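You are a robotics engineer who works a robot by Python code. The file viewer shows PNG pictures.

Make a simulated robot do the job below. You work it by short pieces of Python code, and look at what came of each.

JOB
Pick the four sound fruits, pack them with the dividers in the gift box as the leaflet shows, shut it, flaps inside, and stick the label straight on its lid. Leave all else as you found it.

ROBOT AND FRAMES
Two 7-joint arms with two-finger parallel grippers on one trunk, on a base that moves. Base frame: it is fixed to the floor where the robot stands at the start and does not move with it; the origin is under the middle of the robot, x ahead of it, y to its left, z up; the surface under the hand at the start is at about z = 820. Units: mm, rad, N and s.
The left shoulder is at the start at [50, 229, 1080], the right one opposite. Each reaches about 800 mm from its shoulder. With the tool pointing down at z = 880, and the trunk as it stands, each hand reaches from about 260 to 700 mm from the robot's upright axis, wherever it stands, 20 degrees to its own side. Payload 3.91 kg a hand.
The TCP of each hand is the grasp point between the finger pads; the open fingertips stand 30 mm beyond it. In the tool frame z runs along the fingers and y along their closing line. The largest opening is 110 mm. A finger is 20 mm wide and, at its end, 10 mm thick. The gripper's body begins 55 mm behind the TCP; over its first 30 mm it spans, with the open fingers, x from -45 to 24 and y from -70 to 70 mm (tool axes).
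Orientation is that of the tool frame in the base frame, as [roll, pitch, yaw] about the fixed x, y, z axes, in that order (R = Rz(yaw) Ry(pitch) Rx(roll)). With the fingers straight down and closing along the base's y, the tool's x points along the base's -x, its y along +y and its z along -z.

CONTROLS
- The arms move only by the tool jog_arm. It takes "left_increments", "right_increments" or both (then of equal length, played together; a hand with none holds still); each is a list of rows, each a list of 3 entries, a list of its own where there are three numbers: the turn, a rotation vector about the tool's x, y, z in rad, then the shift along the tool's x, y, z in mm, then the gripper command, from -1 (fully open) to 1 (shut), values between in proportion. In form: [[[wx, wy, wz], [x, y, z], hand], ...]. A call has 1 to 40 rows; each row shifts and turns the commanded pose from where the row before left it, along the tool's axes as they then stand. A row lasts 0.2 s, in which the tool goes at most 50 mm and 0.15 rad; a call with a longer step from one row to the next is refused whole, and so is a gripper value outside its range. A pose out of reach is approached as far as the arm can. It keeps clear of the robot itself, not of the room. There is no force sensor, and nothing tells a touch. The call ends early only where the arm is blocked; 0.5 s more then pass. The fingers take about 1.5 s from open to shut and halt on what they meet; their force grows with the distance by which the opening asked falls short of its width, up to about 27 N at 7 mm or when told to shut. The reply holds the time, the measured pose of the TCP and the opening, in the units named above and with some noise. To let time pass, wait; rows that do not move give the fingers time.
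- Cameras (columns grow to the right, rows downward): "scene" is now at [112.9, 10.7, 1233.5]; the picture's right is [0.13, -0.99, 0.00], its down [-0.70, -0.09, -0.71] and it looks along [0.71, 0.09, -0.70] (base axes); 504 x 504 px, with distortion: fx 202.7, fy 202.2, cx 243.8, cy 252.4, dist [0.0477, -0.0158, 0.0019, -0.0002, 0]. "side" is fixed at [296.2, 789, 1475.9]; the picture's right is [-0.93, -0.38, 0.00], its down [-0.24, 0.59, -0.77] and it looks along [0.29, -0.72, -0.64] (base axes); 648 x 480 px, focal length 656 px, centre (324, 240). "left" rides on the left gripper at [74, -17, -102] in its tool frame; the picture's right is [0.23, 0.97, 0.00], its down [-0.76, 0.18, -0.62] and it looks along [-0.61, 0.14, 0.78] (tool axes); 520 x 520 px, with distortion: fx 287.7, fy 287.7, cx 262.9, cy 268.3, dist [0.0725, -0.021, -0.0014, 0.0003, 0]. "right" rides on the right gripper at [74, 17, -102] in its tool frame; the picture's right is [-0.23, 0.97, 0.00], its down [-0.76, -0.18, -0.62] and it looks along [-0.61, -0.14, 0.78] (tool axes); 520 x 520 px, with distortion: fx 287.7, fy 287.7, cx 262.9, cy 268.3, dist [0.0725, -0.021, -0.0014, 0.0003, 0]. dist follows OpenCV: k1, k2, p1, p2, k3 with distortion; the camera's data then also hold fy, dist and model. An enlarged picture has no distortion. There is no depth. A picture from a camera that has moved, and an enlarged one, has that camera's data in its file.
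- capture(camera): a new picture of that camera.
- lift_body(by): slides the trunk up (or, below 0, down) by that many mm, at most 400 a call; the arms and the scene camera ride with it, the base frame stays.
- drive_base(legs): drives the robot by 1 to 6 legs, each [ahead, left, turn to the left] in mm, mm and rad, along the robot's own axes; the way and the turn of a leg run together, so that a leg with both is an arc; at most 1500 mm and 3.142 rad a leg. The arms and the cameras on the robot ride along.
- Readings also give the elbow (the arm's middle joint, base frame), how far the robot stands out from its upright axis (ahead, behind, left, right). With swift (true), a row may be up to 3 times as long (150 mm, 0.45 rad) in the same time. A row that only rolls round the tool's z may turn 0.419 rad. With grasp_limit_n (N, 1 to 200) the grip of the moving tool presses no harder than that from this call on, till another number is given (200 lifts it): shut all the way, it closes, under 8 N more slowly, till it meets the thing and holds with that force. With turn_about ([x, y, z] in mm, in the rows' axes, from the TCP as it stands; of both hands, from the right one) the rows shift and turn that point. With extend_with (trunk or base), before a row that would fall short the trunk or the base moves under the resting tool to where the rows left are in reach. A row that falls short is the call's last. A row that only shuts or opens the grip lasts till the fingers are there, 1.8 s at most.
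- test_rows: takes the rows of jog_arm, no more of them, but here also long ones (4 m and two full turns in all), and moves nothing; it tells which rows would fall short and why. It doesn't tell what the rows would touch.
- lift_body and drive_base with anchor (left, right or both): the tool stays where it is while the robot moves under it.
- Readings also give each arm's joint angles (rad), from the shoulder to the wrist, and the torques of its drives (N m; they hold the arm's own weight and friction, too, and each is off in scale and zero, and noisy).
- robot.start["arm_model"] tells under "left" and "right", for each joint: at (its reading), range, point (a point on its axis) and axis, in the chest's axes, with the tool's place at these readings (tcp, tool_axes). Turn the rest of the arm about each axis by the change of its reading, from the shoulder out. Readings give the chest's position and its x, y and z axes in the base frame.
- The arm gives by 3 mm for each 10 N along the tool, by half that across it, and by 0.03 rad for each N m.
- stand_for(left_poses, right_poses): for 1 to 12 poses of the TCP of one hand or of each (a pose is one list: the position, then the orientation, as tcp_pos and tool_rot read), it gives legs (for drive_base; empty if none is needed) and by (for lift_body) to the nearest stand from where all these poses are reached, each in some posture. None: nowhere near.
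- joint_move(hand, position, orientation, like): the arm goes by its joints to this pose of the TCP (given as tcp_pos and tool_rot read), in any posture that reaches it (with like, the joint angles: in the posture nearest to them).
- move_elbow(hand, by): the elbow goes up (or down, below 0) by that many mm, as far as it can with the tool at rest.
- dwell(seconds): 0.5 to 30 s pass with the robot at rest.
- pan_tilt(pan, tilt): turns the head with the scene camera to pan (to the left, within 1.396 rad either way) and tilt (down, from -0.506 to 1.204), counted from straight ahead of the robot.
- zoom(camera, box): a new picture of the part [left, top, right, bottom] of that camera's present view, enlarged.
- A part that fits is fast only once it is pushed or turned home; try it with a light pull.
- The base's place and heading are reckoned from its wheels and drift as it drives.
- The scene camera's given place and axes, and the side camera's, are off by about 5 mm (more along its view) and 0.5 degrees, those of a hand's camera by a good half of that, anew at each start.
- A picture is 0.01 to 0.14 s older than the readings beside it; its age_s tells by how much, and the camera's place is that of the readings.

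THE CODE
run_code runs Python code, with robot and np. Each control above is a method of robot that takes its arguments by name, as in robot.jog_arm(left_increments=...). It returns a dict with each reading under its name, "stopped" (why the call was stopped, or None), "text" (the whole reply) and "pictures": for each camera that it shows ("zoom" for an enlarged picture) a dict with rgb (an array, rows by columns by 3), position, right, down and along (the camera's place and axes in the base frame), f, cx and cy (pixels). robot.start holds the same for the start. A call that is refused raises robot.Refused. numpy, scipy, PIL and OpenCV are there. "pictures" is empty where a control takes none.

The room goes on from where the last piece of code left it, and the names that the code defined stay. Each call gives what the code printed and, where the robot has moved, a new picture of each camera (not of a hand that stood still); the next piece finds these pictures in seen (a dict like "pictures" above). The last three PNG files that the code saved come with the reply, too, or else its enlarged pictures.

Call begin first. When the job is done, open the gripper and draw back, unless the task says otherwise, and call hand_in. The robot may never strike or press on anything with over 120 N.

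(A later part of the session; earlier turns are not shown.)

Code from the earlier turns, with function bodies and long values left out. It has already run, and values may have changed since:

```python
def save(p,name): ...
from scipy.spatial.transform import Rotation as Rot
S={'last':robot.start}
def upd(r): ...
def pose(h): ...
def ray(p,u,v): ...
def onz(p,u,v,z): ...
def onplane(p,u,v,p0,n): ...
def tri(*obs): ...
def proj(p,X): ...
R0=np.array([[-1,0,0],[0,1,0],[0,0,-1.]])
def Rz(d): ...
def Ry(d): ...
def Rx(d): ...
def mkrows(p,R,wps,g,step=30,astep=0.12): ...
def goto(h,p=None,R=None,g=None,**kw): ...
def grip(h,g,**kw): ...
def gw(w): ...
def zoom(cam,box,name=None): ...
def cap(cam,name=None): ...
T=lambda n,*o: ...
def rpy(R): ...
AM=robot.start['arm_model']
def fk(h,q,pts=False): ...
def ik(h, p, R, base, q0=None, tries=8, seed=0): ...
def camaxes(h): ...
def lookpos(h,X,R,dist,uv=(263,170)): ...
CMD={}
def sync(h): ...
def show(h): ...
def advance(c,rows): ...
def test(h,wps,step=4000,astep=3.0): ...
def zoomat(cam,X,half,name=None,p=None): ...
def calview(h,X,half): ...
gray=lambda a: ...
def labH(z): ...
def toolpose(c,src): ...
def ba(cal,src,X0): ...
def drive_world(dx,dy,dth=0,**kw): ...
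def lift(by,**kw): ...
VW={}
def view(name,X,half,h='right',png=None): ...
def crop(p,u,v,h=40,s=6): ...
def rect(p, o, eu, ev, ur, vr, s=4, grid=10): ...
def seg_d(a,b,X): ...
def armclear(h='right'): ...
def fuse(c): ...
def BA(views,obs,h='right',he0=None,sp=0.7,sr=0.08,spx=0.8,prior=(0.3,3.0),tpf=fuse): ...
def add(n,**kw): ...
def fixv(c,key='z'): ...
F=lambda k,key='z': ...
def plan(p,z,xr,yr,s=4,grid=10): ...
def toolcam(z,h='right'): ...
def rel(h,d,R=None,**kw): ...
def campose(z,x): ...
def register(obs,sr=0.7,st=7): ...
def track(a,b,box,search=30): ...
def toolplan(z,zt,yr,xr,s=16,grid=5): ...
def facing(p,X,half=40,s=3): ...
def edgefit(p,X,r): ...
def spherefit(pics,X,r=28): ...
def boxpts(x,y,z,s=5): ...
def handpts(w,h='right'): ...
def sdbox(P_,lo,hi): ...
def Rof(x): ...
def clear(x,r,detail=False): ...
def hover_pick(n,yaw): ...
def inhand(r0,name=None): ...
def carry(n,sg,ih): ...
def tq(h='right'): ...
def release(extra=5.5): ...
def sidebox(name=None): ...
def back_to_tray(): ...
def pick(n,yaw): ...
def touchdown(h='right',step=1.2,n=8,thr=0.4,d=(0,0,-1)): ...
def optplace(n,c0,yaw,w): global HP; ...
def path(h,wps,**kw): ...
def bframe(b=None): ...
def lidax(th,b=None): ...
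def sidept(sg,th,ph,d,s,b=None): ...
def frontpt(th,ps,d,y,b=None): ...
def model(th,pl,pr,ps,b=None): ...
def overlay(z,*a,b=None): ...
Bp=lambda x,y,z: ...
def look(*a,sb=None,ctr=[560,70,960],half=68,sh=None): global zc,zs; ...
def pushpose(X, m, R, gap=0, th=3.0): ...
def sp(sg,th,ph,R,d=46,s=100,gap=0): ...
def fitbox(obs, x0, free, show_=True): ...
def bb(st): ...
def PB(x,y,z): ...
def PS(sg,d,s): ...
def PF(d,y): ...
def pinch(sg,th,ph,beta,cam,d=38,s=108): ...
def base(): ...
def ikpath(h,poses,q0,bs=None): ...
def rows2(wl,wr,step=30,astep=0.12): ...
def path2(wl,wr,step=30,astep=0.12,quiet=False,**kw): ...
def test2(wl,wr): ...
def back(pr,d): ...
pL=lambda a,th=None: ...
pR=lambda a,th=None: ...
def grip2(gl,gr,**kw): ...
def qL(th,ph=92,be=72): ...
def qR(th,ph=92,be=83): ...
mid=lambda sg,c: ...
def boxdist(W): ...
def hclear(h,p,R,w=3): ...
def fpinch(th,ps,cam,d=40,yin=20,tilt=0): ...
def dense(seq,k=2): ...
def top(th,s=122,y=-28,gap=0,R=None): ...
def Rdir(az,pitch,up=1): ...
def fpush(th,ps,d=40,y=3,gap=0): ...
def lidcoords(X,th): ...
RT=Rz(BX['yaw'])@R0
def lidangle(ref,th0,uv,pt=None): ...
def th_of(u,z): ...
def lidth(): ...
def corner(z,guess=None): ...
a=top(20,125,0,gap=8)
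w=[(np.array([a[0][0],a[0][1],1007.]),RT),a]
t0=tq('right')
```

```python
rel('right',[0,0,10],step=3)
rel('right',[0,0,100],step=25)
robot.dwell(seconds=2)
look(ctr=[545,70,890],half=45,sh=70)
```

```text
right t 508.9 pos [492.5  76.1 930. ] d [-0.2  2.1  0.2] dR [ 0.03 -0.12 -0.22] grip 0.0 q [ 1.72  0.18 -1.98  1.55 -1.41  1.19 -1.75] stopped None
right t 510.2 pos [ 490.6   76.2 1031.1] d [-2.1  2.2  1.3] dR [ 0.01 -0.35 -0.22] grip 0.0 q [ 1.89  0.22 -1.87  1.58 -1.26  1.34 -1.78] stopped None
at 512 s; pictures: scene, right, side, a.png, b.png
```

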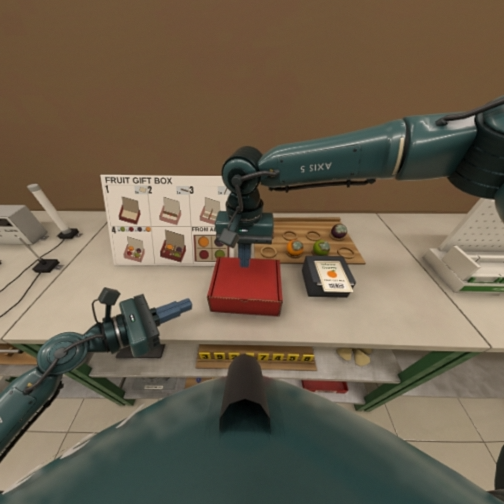

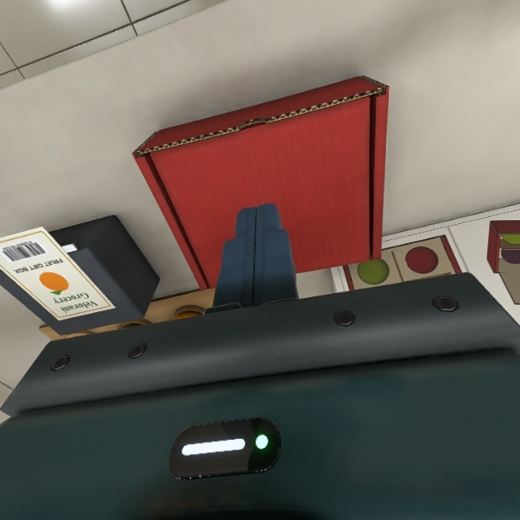

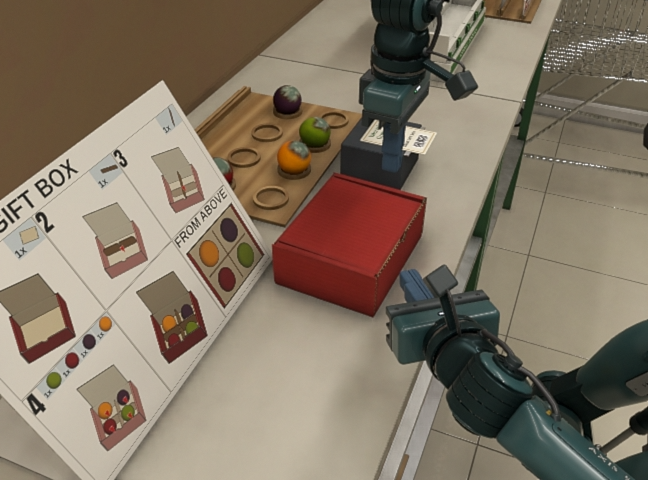

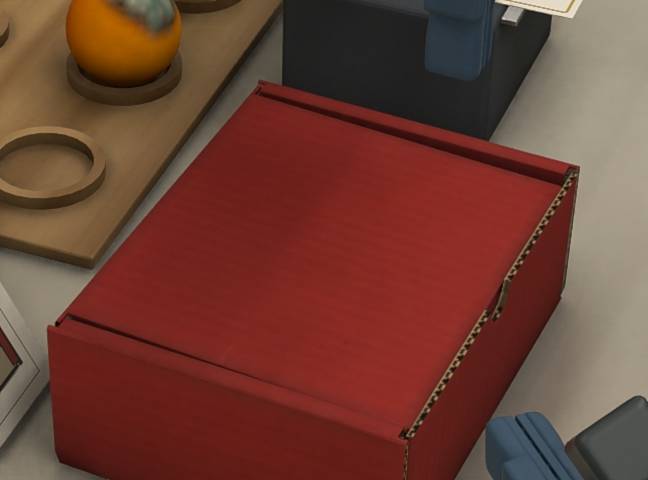

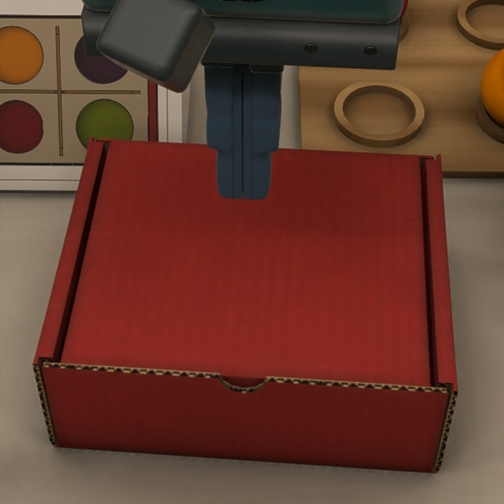

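```python
cap('right','c.png'); 
zoom('scene',[95,150,245,300],'a.png')
```

```text
at 512 s; pictures: c.png, a.png
```

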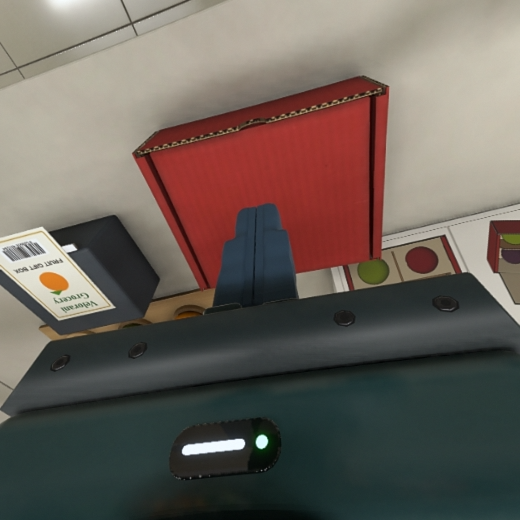

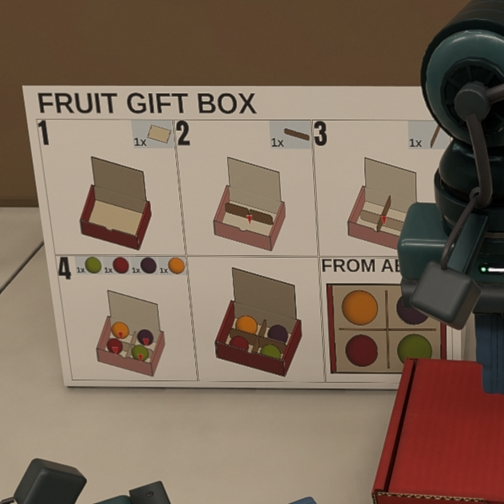

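```python
grip('right',-1)
view('box1',[541,70,893],150)
path('right',[(np.array([540,70,1010.]),R0)],step=25)
view('box2',[541,70,893],170)
path('right',[(np.array([520,-80,1000.]),R0)],step=30)
view('lab1',[545,-177,893],105)
path('right',[(np.array([540,-190,990.]),R0)],step=30)
view('lab2',[545,-177,893],120)
path('right',[(np.array([500,-290,980.]),R0)],step=30)
view('lab3',[545,-177,893],105)
save(VW['lab1']['z']['rgb'],'a.png');save(VW['lab2']['z']['rgb'],'b.png');save(VW['lab3']['z']['rgb'],'c.png')
```

```text
right t 513.7 pos [ 489.3   75.3 1029.4] d [-3.4  1.3 -0.4] dR [ 0.02 -0.23 -0.22] grip 110.1 q [ 1.89  0.22 -1.87  1.58 -1.26  1.34 -1.78] stopped None
right t 514.8 pos [ 538.3   70.6 1009.6] d [-1.7  0.6 -0.4] dR [-0.03 -0.11 -0.21] grip 110.1 q [ 1.81  0.18 -1.88  1.38 -1.28  1.36 -2.  ] stopped None
right t 516.5 pos [ 519.4  -81.2 1000.5] d [-0.6 -1.2  0.5] dR [ 0.26 -0.29  0.03] grip 110.1 q [ 1.86  0.63 -1.96  1.72 -1.36  1.32 -2.12] stopped None
right t 517.8 pos [ 541.2 -189.3  991.6] d [1.2 0.7 1.6] dR [ 0.38 -0.29 -0.09] grip 110.1 q [ 1.87  0.84 -2.    1.64 -1.39  1.34 -2.4 ] stopped None
right t 519.1 pos [ 497.6 -288.7  980.5] d [-2.4  1.3  0.5] dR [ 0.26 -0.29  0.03] grip 110.1 q [ 1.91  1.14 -2.06  1.74 -1.46  1.36 -2.58] stopped None
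at 519 s; pictures: scene, right, side, a.png, b.png, c.png
```

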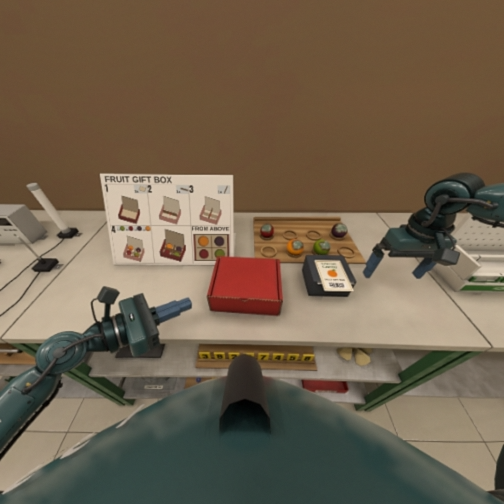

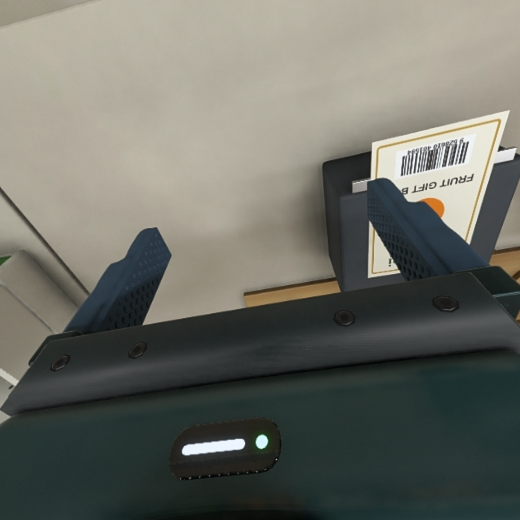

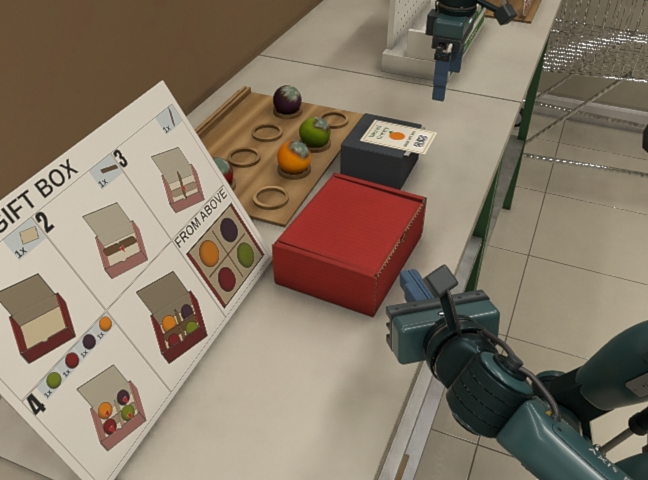

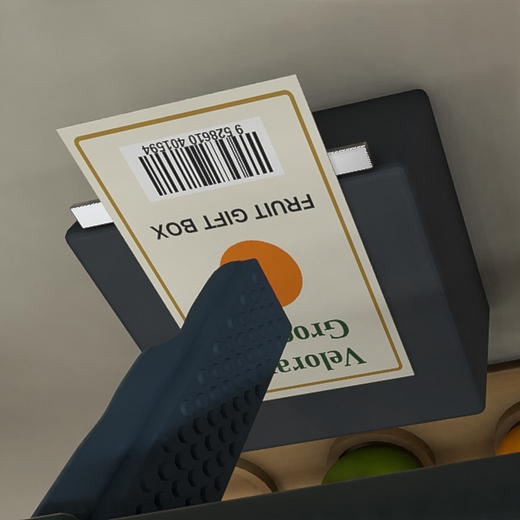

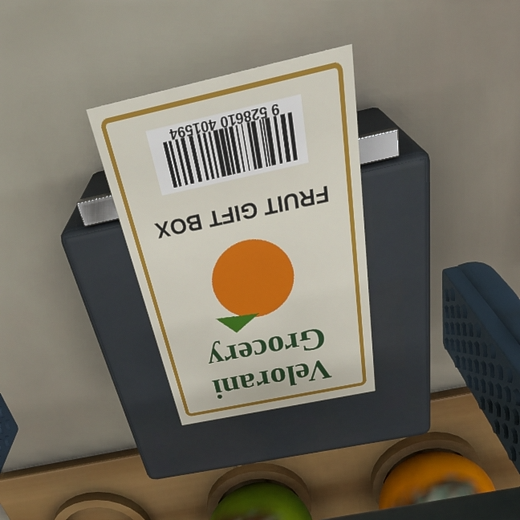

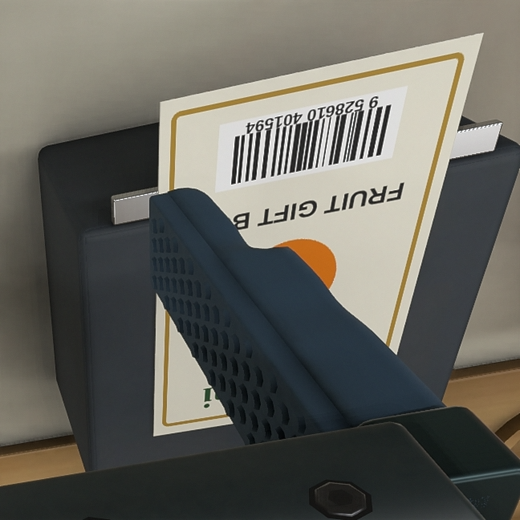

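```python
a,b,c=F('lab1'),F('lab2'),F('lab3')
print('FR',tri((a,56,128.5),(b,86.5,109.5),(c,160,101.5)))
print('FL',tri((a,296,74),(b,352.5,44),(c,484.5,33)))
print('BL',tri((a,414,375),(b,375.5,391)))
print('BR',tri((b,181,425),(c,153,436)))
print('barR front',tri((a,70,207),(b,78,204),(c,113,197)))
print('barR back',tri((a,81,228),(b,83,227),(c,114,224)))
print('barL front',tri((a,366,143),(b,398,129),(c,502,121)))
print('barL back',tri((a,371,168),(b,398,157),(c,495,150)))
save(VW['box1']['z']['rgb'],'a.png');save(VW['box2']['z']['rgb'],'b.png')
zoomat('side',[520,-177,885],40,'c.png')
```

```text
FR (array([ 490.809, -215.098,  893.713]), array([0.328, 0.66 , 0.945]))
FL (array([ 492.036, -138.821,  894.297]), array([0.364, 0.665, 0.967]))
BL (array([ 607.02 , -141.032,  894.115]), array([0.183, 0.183]))
BR (array([ 604.152, -217.28 ,  895.028]), array([0.695, 0.695]))
barR front (array([ 515.037, -227.351,  892.188]), array([0.334, 1.099, 1.421]))
barR back (array([ 522.175, -227.738,  893.453]), array([0.251, 0.943, 1.091]))
barL front (array([ 516.516, -127.198,  892.308]), array([0.263, 0.827, 1.009]))
barL back (array([ 523.756, -127.967,  893.928]), array([0.36 , 0.898, 1.208]))
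at 519 s; pictures: a.png, b.png, c.png
```

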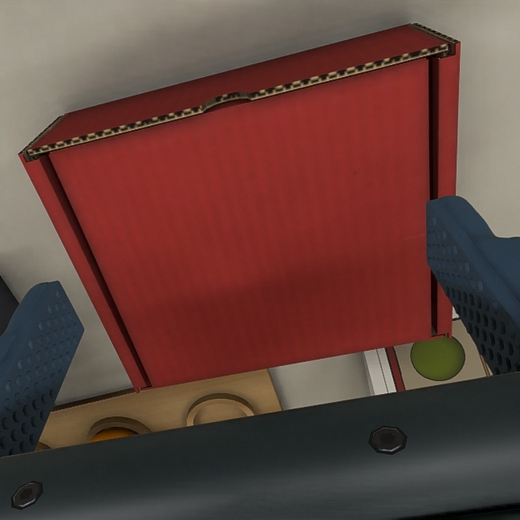

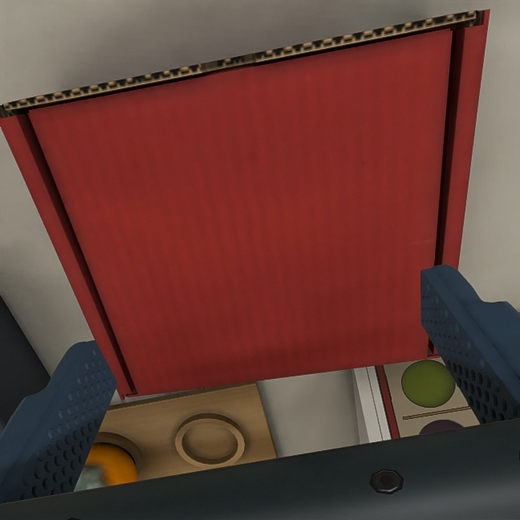

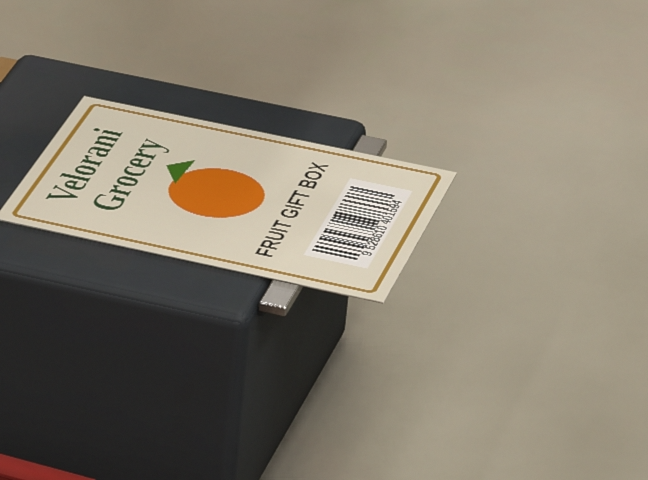

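```python
save(plan(F('box2','full'),893,(450,640),(-50,190),s=3),'a.png')
save(plan(F('lab2','full'),894,(470,640),(-250,-110),s=3.5),'b.png')
def RL(az,pitch=0):
    z=Rz(az)@Ry(pitch)@[1,0,0.]; x=Rz(az)@[0,-1,0.]
    return np.array([x,np.cross(z,x),z]).T
print(RL(0))
print(np.array(AM['left']['range']).round(2), base())
ql=S['last']['left_joint_angles'] if 'left_joint_angles' in S['last'] else None
print([k for k in S['last'] if k.startswith('left')])
```

```text
[[ 0.  0.  1.]
 [-1.  0.  0.]
 [ 0. -1.  0.]]
[[-1.15  2.97]
 [-0.4   2.57]
 [-2.57  2.57]
 [ 0.03  2.51]
 [-2.86  2.86]
 [-2.01  2.01]
 [-3.    3.  ]] (45.3, 75.0, np.float64(0.11459155902616465), 1187.9)
['left_tcp_pos', 'left_tool_rot', 'left_grip_width', 'left_joint angles', 'left_joint torques', 'left_elbow']
at 519 s; pictures: a.png, b.png
```

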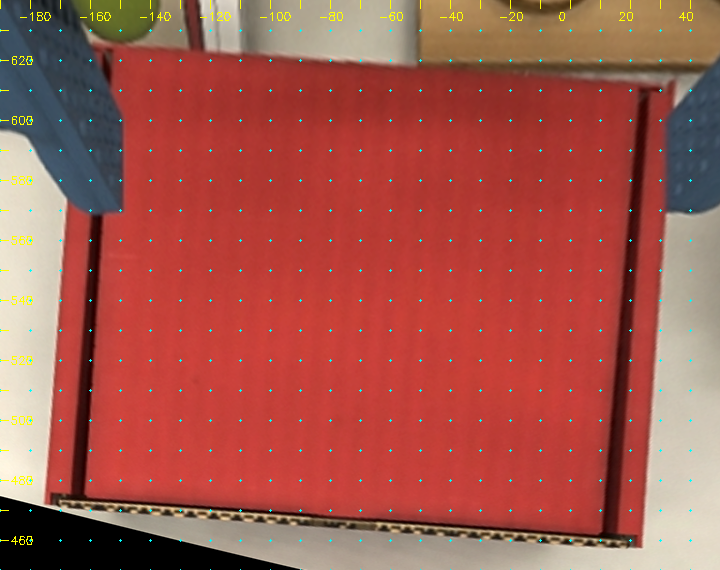

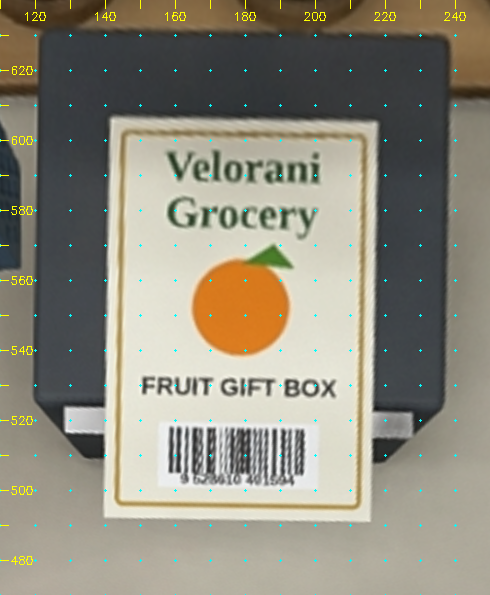

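```python
LIDC=np.array([542.9,69.75]); BYAW=-4.2
LABN=np.array([491.7,-177.7,894.2]); LYAW=-1.0
AZ=-35
Rg=RL(AZ); tipc=LABN+Rz(LYAW)@[15.0,-4,0]; pg=tipc-30*Rg[:,2]
print(pg)
p,R=CMD['left']
w=[(np.array([385,215,960.]),R),(np.array([385,200,960.]),RL(-50)),(np.array([400,-30,930.]),RL(-42)),(pg-50*Rg[:,2],Rg),(pg,Rg)]
print(test('left',w,step=30,astep=.13)['text'][:600])
ql=S['last']['left_joint angles']
def dens(wps,p0,R0_,n=6):
    out=[]
    for p1,R1 in wps:
        rv=Rot.from_matrix(R1@R0_.T).as_rotvec()
        for t in np.linspace(0,1,n+1)[1:]: out.append((p0+(p1-p0)*t,Rot.from_rotvec(rv*t).as_matrix()@R0_))
        p0,R0_=p1,R1
    return out
D=dens(w,p,R,4); Q=ikpath('left',D,ql)
for d_,q in zip(D,Q):
    P_=fk('left',q[:7],True)[2]+[45.3,75,1187.9]
    print(d_[0].round(0),q.round(2),hclear('left',*d_,w=24),P_[3].round(0),P_[5].round(0))
```

```text
[ 482.053 -164.754  894.2  ]
every row is in reach
every row is in reach
[403. 224. 946.] [-0.38  0.69 -0.06  2.27 -1.58  0.61 -0.97  0.  ] {'box': np.float64(63.4), 'table': np.float64(93.3), 'disp': np.float64(318.5)} [ 25. 501. 958.] [297. 376. 985.]
[397. 221. 950.] [-0.4   0.7  -0.06  2.3  -1.61  0.6  -0.94  0.  ] {'box': np.float64(68.0), 'table': np.float64(98.4), 'disp': np.float64(318.2)} [ 21. 502. 960.] [291. 373. 990.]
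[391. 218. 955.] [-0.42  0.7  -0.05  2.33 -1.63  0.59 -0.91  0.  ] {'box': np.float64(73.1), 'table': np.float64(103.8), 'disp': np.float64(318.1)} [ 17. 502. 962.] [285. 370. 995.]
[385. 215. 960.] [-0.43  0.7  -0.05  2.36 -1.66  0.59 -0.88  0.  ] {'box': np.float64(78.8), 'table': np.float64(109.5), 'disp': np.float64(318.2)} [ 13. 503. 964.] [ 279.  367. 1000.]
[385. 211. 960.] [-0.45  0.78 -0.13  2.37 -1.7   0.41 -1.24  0.  ] {'box': np.float64(83.0), 'table': np.float64(109.4), 'disp': np.float64(313.5)} [ 18. 520. 979.] [270. 358. 993.]
[385. 208. 960.] [-0.41  0.92 -0.28  2.36 -1.66  0.16 -1.65  0.  ] {'box': np.float64(84.8), 'table': np.float64(103.8), 'disp': np.float64(309.6)} [  37.  547. 1004.] [264. 351. 983.]
[385. 204. 960.] [-0.25  1.08 -0.54  2.34 -1.95 -0.11 -1.7   0.  ] {'box': np.float64(78.8), 'table': np.float64(85.8), 'disp': np.float64(306.6)} [  74.  573. 1034.] [262. 347. 972.]
[385. 200. 960.] [-0.19  1.09 -0.62  2.3  -2.17 -0.2  -1.89  0.  ] {'box': np.float64(74.6), 'table': np.float64(78.8), 'disp': np.float64(304.4)} [  82.  573. 1033.] [263. 345. 960.]
[389. 142. 952.] [-0.27  0.69 -0.53  2.29 -2.26  0.09 -2.05  0.  ] {'box': np.float64(63.4), 'table': np.float64(71.1), 'disp': np.float64(248.5)} [ 46. 493. 946.] [262. 283. 953.]
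[392.  85. 945.] [-0.26  0.41 -0.6   2.23 -2.59  0.22 -1.94  0.  ] {'box': np.float64(52.3), 'table': np.float64(63.4), 'disp': np.float64(193.7)} [ 36. 416. 905.] [261. 221. 945.]
[396.  28. 938.] [-0.28  0.16 -0.65  2.12 -2.74  0.26 -2.01  0.  ] {'box': np.float64(41.3), 'table': np.float64(55.7), 'disp': np.float64(141.4)} [ 26. 341. 887.] [260. 159. 938.]
[400. -30. 930.] [-0.3  -0.06 -0.7   1.98 -2.83  0.24 -2.11  0.  ] {'box': np.float64(36.9), 'table': np.float64(48.0), 'disp': np.float64(95.3)} [ 18. 272. 889.] [259.  97. 930.]
[410. -57. 921.] [-0.3  -0.17 -0.69  1.86 -2.83  0.19 -2.2   0.  ] {'box': np.float64(45.7), 'table': np.float64(38.1), 'disp': np.float64(69.4)} [ 20. 238. 894.] [265.  66. 921.]
[421. -83. 912.] [-0.29 -0.27 -0.68  1.74 -2.83  0.13 -2.27  0.  ] {'box': np.float64(55.8), 'table': np.float64(29.1), 'disp': np.float64(45.5)} [ 27. 208. 901.] [272.  35. 912.]
[ 431. -110.  903.] [-0.26 -0.37 -0.67  1.61 -2.83  0.06 -2.33  0.  ] {'box': np.float64(48.7), 'table': np.float64(20.2), 'disp': np.float64(29.2)} [ 36. 181. 909.] [278.   4. 903.]
[ 441. -136.  894.] [-0.15 -0.37 -0.73  1.44 -2.12 -0.11 -2.97  5.23] {'box': np.float64(56.0), 'table': np.float64(11.2), 'disp': np.float64(18.6)} [ 67. 179. 905.] [285. -26. 888.]
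[ 451. -143.  894.] [-0.09 -0.37 -0.75  1.39 -2.07 -0.15 -2.97  6.42] {'box': np.float64(55.4), 'table': np.float64(11.2), 'disp': np.float64(8.4)} [ 84. 179. 904.] [296. -33. 886.]
[ 462. -150.  894.] [-0.03 -0.37 -0.77  1.33 -2.02 -0.18 -2.97  7.24] {'box': np.float64(55.3), 'table': np.float64(11.2), 'disp': np.float64(-1.9)} [101. 179. 904.] [306. -41. 885.]
[ 472. -158.  894.] [ 0.04 -0.37 -0.8   1.27 -1.97 -0.22 -2.97  7.66] {'box': np.float64(55.4), 'table': np.float64(11.2), 'disp': np.float64(-12.1)} [120. 178. 905.] [317. -48. 885.]
[ 482. -165.  894.] [ 0.11 -0.37 -0.83  1.21 -1.9  -0.27 -2.97  7.6 ] {'box': np.float64(55.3), 'table': np.float64(11.2), 'disp': np.float64(-22.4)} [139. 178. 907.] [327. -55. 885.]
at 519 s; pictures: scene, side
```

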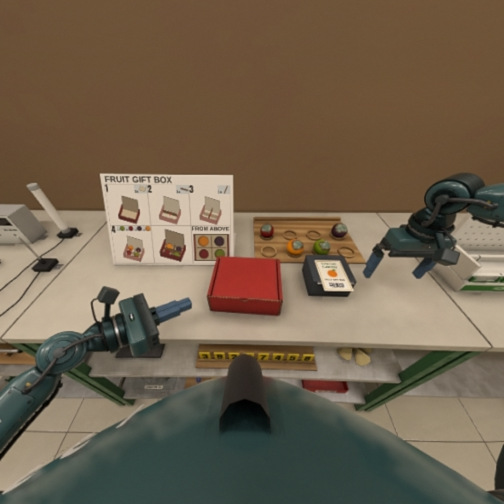

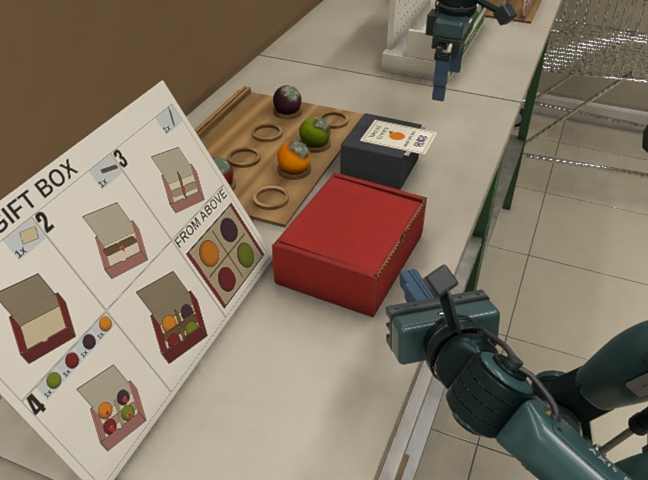

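```python
path('left',w[:2],step=25,astep=.12)
grip('left',gw(30))
path('left',[w[2]],step=25,astep=.12)
path('left',[(pg-50*Rg[:,2]+[0,0,10],Rg)],step=20,astep=.12)
print(S['last']['left_elbow'],base())
```

```text
left t 522.6 pos [385.2 199.2 961.8] d [ 0.2 -0.8  1.8] dR [-0.05 -0.19  0.14] grip 0.3 q [-0.48  0.56 -0.12  2.29 -1.37  0.44 -2.9 ] stopped None
left t 523.4 pos [385.2 199.3 961.7] d [ 0.2 -0.7  1.7] dR [-0.09 -0.15  0.14] grip 30.3 q [-0.48  0.56 -0.12  2.29 -1.37  0.44 -2.89] stopped None
left t 525.0 pos [391.6  83.8 944.6] d [ -8.4 113.8  14.6] dR [ 0.05  0.13 -3.62] grip 30.3 q [-0.39  0.2  -0.44  2.22 -2.15  0.38 -2.51] stopped None
DEVIATION ["left hand out of reach, approached as far as the arm can: row 6 (row 6: the arm would meet the robot's body; short by 22.0 mm and 0.017 rad)"]
left t 526.6 pos [400.6  56.  936.3] d [-40.5 192.1  32.1] dR [-0.13  0.12 -8.73] grip 30.3 q [-0.26  0.26 -0.62  2.15 -2.69  0.24 -1.96] stopped None
DEVIATION ["left hand out of reach, approached as far as the arm can: row 2 (row 2: the arm would meet the robot's body; short by 10.0 mm and 0.017 rad)"]
[28.4, 372.2, 889.6] (45.0, 74.9, np.float64(0.11459155902616465), 1189.1)
at 527 s; pictures: scene, left, side
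```

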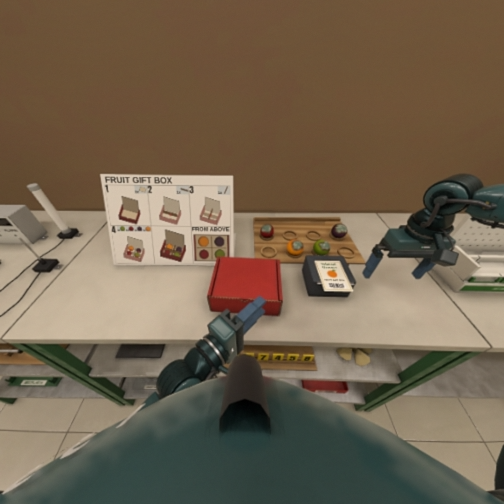

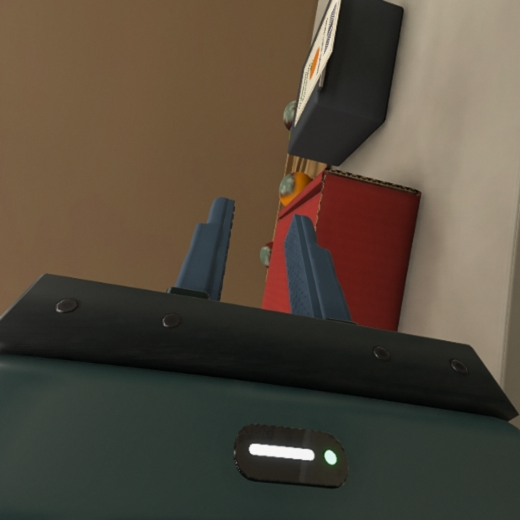

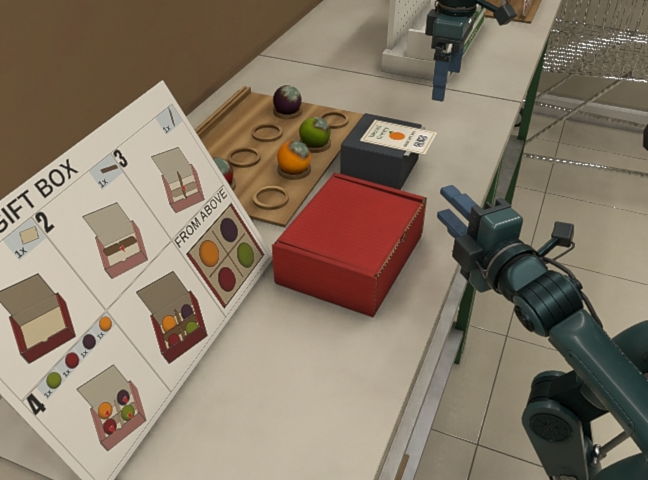

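```python
sync('left')
path('left',[(np.array([410,130,950.]),RL(-30))],step=20,astep=.1)
robot.pan_tilt(pan=-1.3,tilt=0.9)
cap('scene','a.png')
r=robot.pan_tilt(pan=0,tilt=0.75)
print(r['text'][-900:])
```

```text
left t 527.8 pos [402.2  76.6 942.5] d [ -7.8 -53.4  -7.5] dR [-0.09  0.08 -9.72] grip 30.3 q [-0.31  0.27 -0.58  2.2  -2.86  0.23 -1.8 ] stopped None
DEVIATION ["left hand out of reach, approached as far as the arm can: row 2 (row 2: the arm would meet the robot's body; short by 16.0 mm and 0.052 rad)"]
t: 531.5
left_tcp_pos: [402.6, 76.4, 942.3]
left_tool_rot: [-1.569, -0.002, -2.264]
left_grip_width: 30.3
left_joint angles: [-0.309, 0.269, -0.583, 2.196, -2.857, 0.227, -1.801]
left_joint torques: [0.96, -2.08, 0.5, 4.91, 0.11, -0.96, 0.12]
left_elbow: [18.0, 375.4, 895.3]
right_tcp_pos: [497.9, -288.5, 980.3]
right_tool_rot: [3.139, 0.005, 3.14]
right_grip_width: 110.1
right_joint angles: [1.908, 1.136, -2.065, 1.737, -1.461, 1.361, -2.583]
right_joint torques: [10.37, -2.97, 6.57, -0.19, 0.08, -0.03, -0.01]
right_elbow: [239.3, -429.5, 1231.4]
trunk travel left (down, up): [-409.0, 94.0]
robot x, y, heading: [44.5, 77.9, 0.002]
stands out: [499.0, 295.0, 366.0, 571.0]
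chest position: [45.0, 74.8, 1189.1]
chest axes: [[1.0, 0.0038, 0.0], [-0.0038, 1.0, 0.0], [0.0, 0.0, 1.0]]
head pan, tilt: [0.0, 0.749]
at 532 s; pictures: scene, left, side, a.png
```

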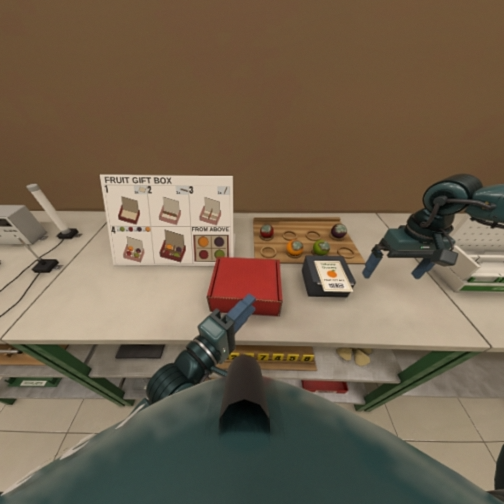

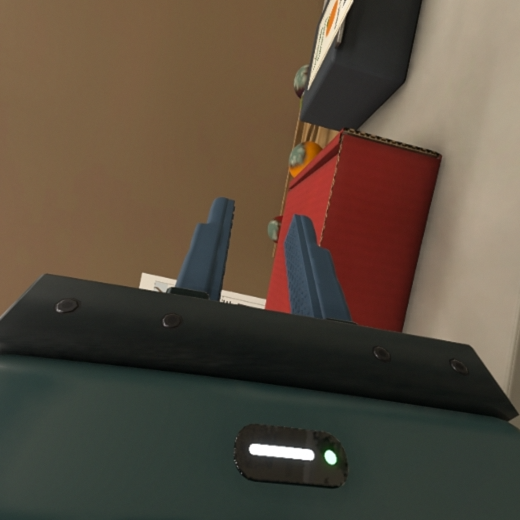

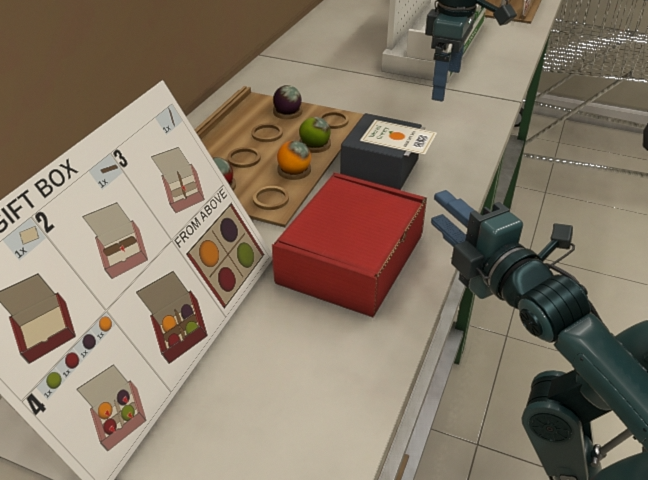

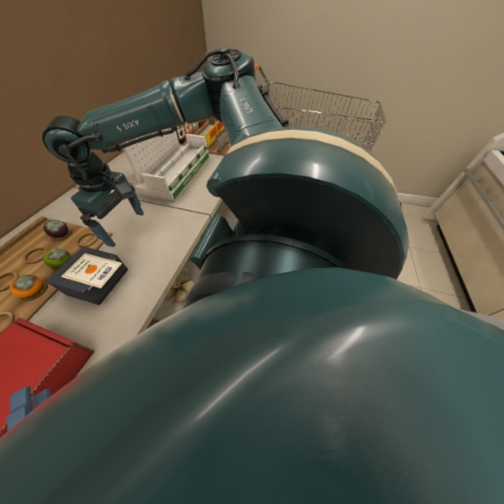

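```python
sd=seen['side']
for uv in ((560,300),(640,300),(560,200),(640,200),(570,140),(640,140)): print(uv,onz(sd,*uv,0).round(0))
for zc_ in (400,600,900): print(zc_,onz(sd,600,100,zc_).round(0))
upd(robot.dwell(seconds=0.5)); sync('left'); p,R=CMD['left']
path('left',[(p+[0,120,25],R)],step=20)
r=upd(robot.move_elbow(hand='left',by=90)); sync('left'); print(r['left_elbow'],r['left_joint angles'],r['stopped'])
```

```text
(560, 300) [ 164. -878.    0.]
(640, 300) [ -73. -974.    0.]
(560, 200) [  229. -1437.     0.]
(640, 200) [  -55. -1552.     0.]
(570, 140) [  242. -1910.     0.]
(640, 140) [  -40. -2025.     0.]
400 [  189. -1498.   400.]
600 [  209. -1072.   600.]
900 [ 239. -435.  900.]
left t 533.8 pos [405.1 198.7 967.4] d [2.5 2.3 0.1] dR [-0.06  0.2  -0.29] grip 30.3 q [-0.4   0.7  -0.31  2.34 -2.34  0.1  -1.91] stopped None
[22.3, 506.6, 961.6] [-0.387, 0.731, -0.34, 2.337, -2.676, 0.075, -1.559] None
at 535 s; pictures: scene, left, side
```

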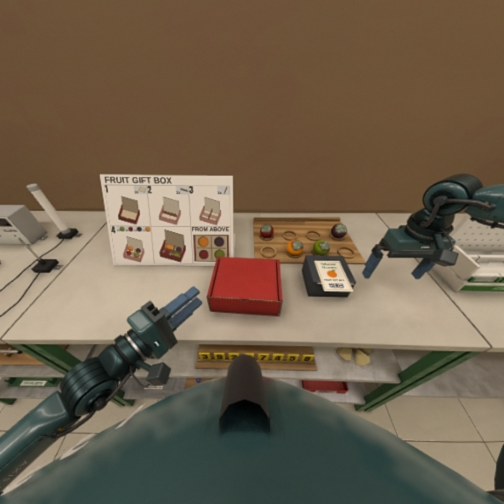

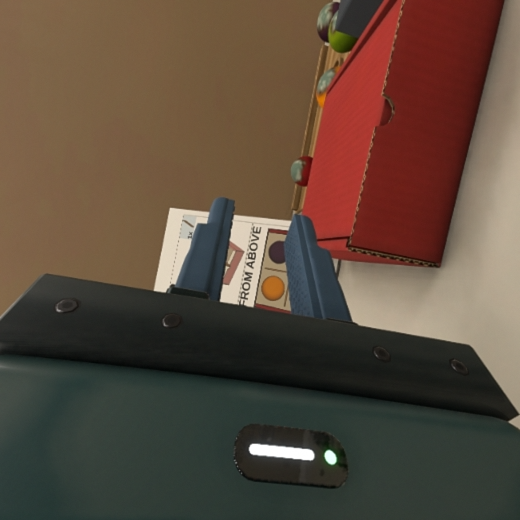

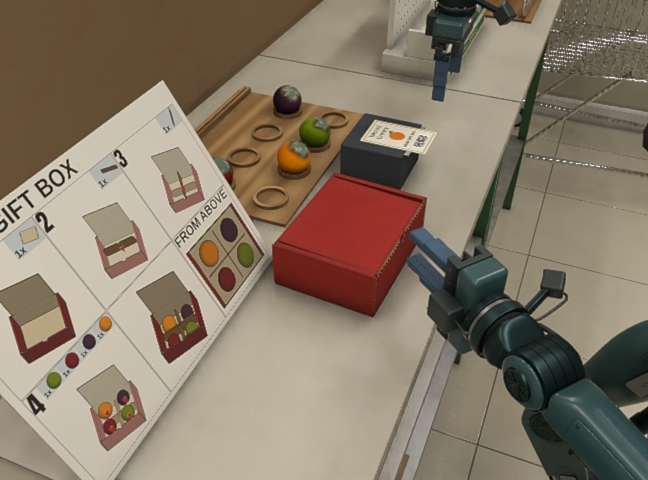

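```python
sync('right')
path('right',[(np.array([545,-100,1020.]),R0),(np.array([560,105,1005.]),R0)],step=35)
drive_world(-10,-300)
view('lab4',[545,-177,893],105)
save(plan(F('lab4','full'),894,(470,640),(-250,-110),s=3.5),'a.png')
save(VW['lab4']['z']['rgb'],'b.png')
print(pose('left'),pose('right'))
```

```text
right t 537.7 pos [ 559.9  105.1 1005.5] d [-0.1  0.1  0.5] dR [ 0.03 -0.17 -0.21] grip 110.1 q [ 1.77  0.04 -1.87  1.16 -1.27  1.39 -2.06] stopped None
base [40.2, -233.1, 0.007] chest [34.3, -236.6, 1188.2] None
(array([ 394.1, -111. ,  968.3]), array([[-0.637, -0.002,  0.771],
       [-0.771, -0.002, -0.637],
       [ 0.003, -1.   , -0.   ]])) (array([ 550.3, -202.5, 1005.4]), array([[-1.   ,  0.002,  0.003],
       [ 0.002,  1.   ,  0.001],
       [-0.003,  0.001, -1.   ]]))
at 541 s; pictures: scene, right, left, side, a.png, b.png
```

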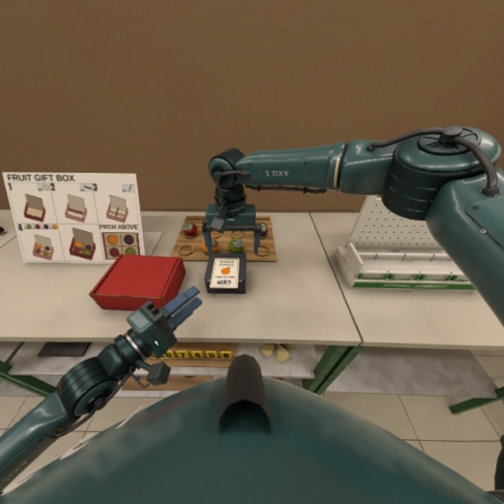

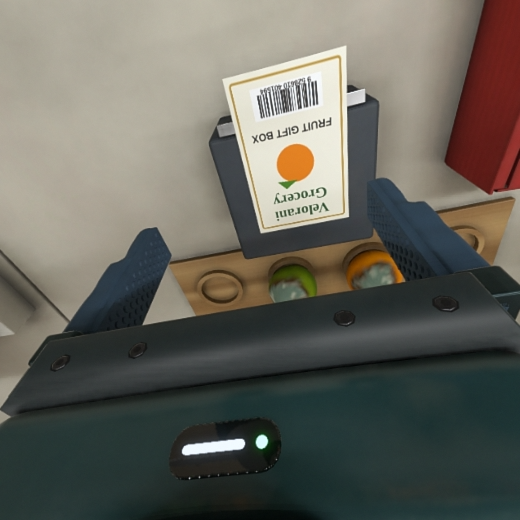

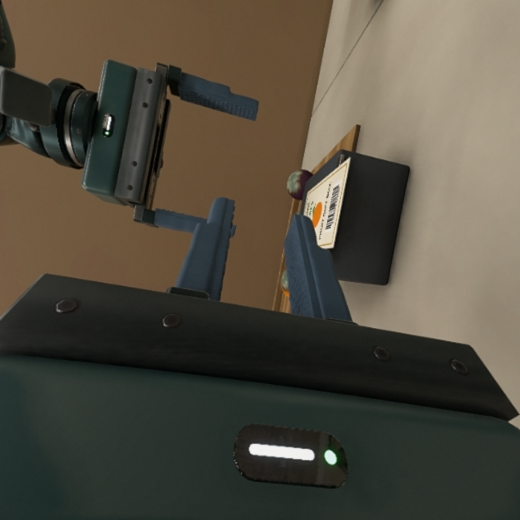

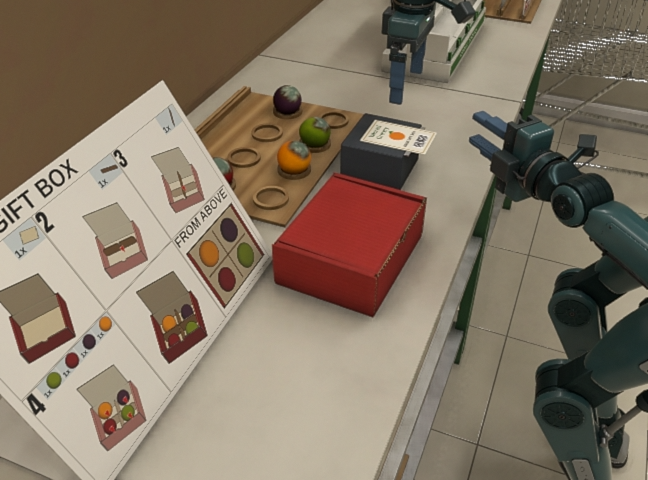

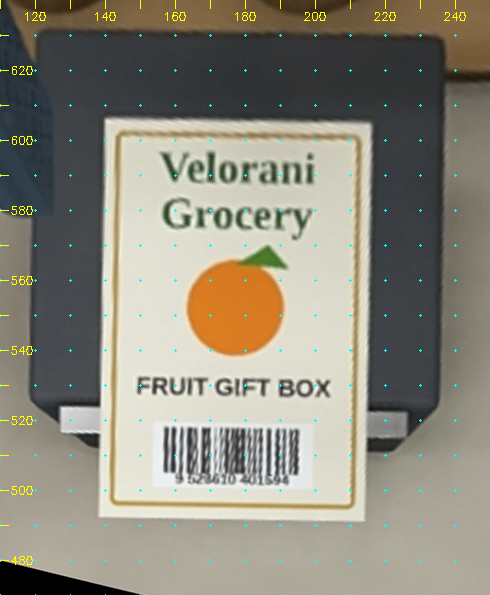

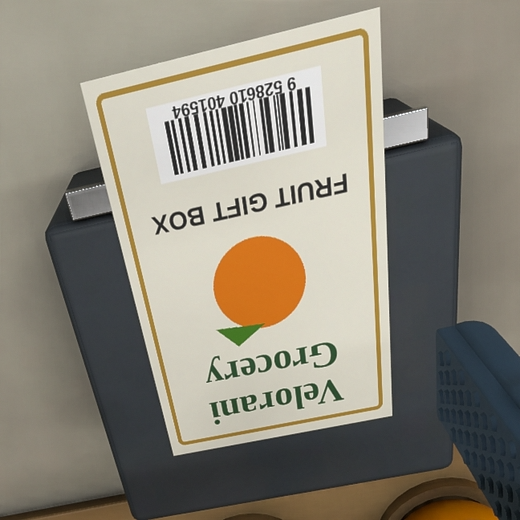

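```python
LABN=np.array([491.9,-176.2,894.2]); AZ=-25
Rg=RL(AZ); tipc=LABN+Rz(LYAW)@[16.5,-4,0]; pg=tipc-30*Rg[:,2]; print(pg)
w=[(np.array([425,-135,930.]),Rg),(pg-35*Rg[:,2],Rg)]
print(test('left',w+[(pg,Rg)],step=15,astep=.08)['text'][:300])
print([hclear('left',*x,w=30) for x in w])
path('left',w[:1],step=15,astep=.08)
path('left',w[1:],step=10,astep=.08)
print(S['last']['left_elbow'])
view('L1',pg+20*Rg[:,2],110,h='left',png='a.png')
zoomat('side',[480,-170,885],50,'b.png')
```

```text
[ 481.138 -167.809  894.2  ]
every row is in reach
every row is in reach
[{'box': np.float64(81.8), 'table': np.float64(47.0), 'disp': np.float64(34.9)}, {'box': np.float64(75.5), 'table': np.float64(11.2), 'disp': np.float64(9.2)}]
left t 542.9 pos [ 426.1 -135.6  929.9] d [ 1.1 -0.6 -0.1] dR [-0.07 -0.02 -0.11] grip 30.3 q [-0.43  0.22 -0.31  2.2  -2.69  0.16 -1.95] stopped None
left t 544.3 pos [ 448.7 -154.7  892.6] d [-0.7 -1.7 -1.6] dR [-0.04 -0.09 -0.22] grip 30.3 q [-0.34  0.19 -0.36  2.02 -2.59  0.08 -2.07] stopped None
[2.5, 42.0, 896.6]
at 544 s; pictures: scene, left, side, a.png, b.png
```

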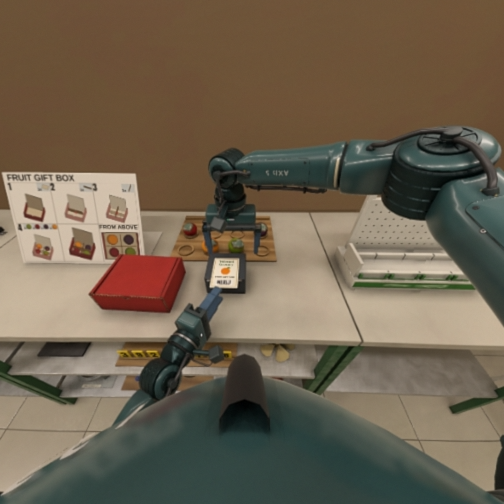

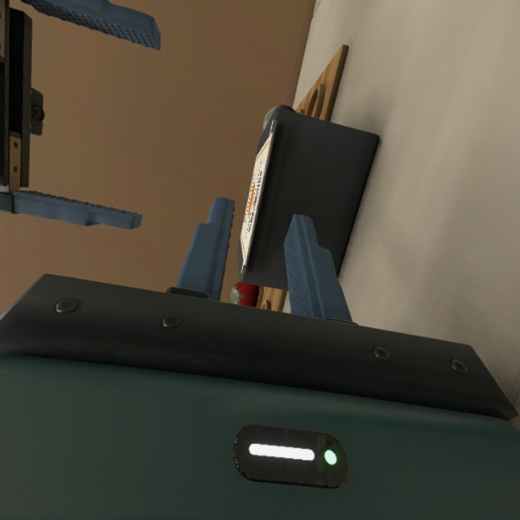

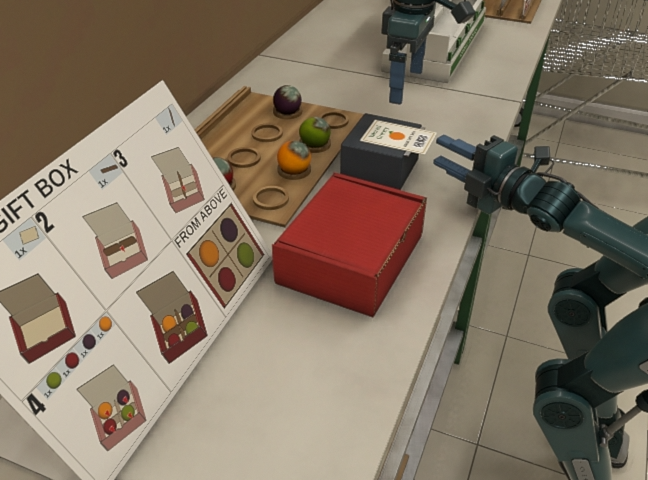

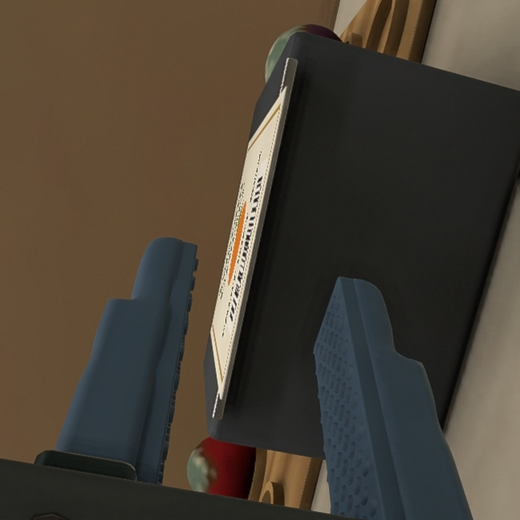

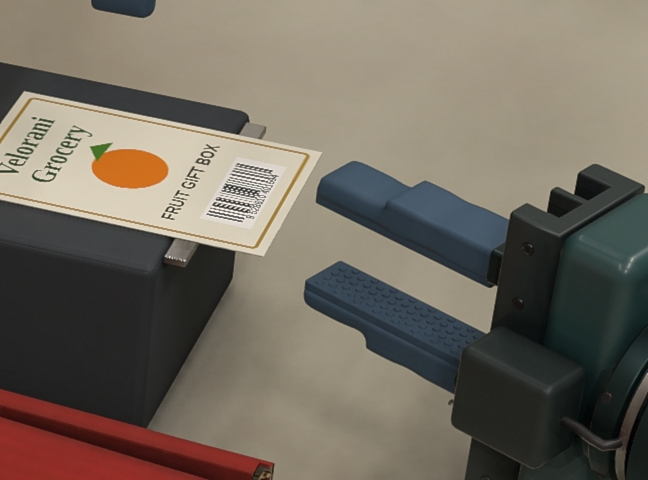

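```python
path('left',[(pg-20*Rg[:,2]+[0,0,1.2],Rg),(pg-2*Rg[:,2]+[0,0,1.2],Rg)],step=6)
grip('left',gw(12))
view('L2',pg+20*Rg[:,2],80,h='left',png='a.png')
view('lab5',[505,-177,893],60,png='b.png')
save(plan(F('lab5','full'),894,(450,620),(-240,-110),s=3.5),'c.png')
ps=[np.array(robot.dwell(seconds=0.5)['left_tcp_pos']) for i in range(3)]; print(ps)
```

```text
left t 545.9 pos [ 478.9 -166.8  894.6] d [-0.4  0.2 -0.8] dR [-0.05  0.03 -0.16] grip 30.3 q [-0.25  0.11 -0.35  1.95 -2.48  0.13 -2.22] stopped None
left t 546.9 pos [ 478.9 -166.7  894.7] d [-0.4  0.3 -0.7] dR [-0.07 -0.02 -0.16] grip 12.0 q [-0.25  0.11 -0.35  1.95 -2.48  0.13 -2.22] stopped None
[array([ 478.9, -166.7,  894.7]), array([ 478.9, -166.7,  894.7]), array([ 478.9, -166.7,  894.7])]
at 548 s; pictures: scene, left, side, a.png, b.png, c.png
```

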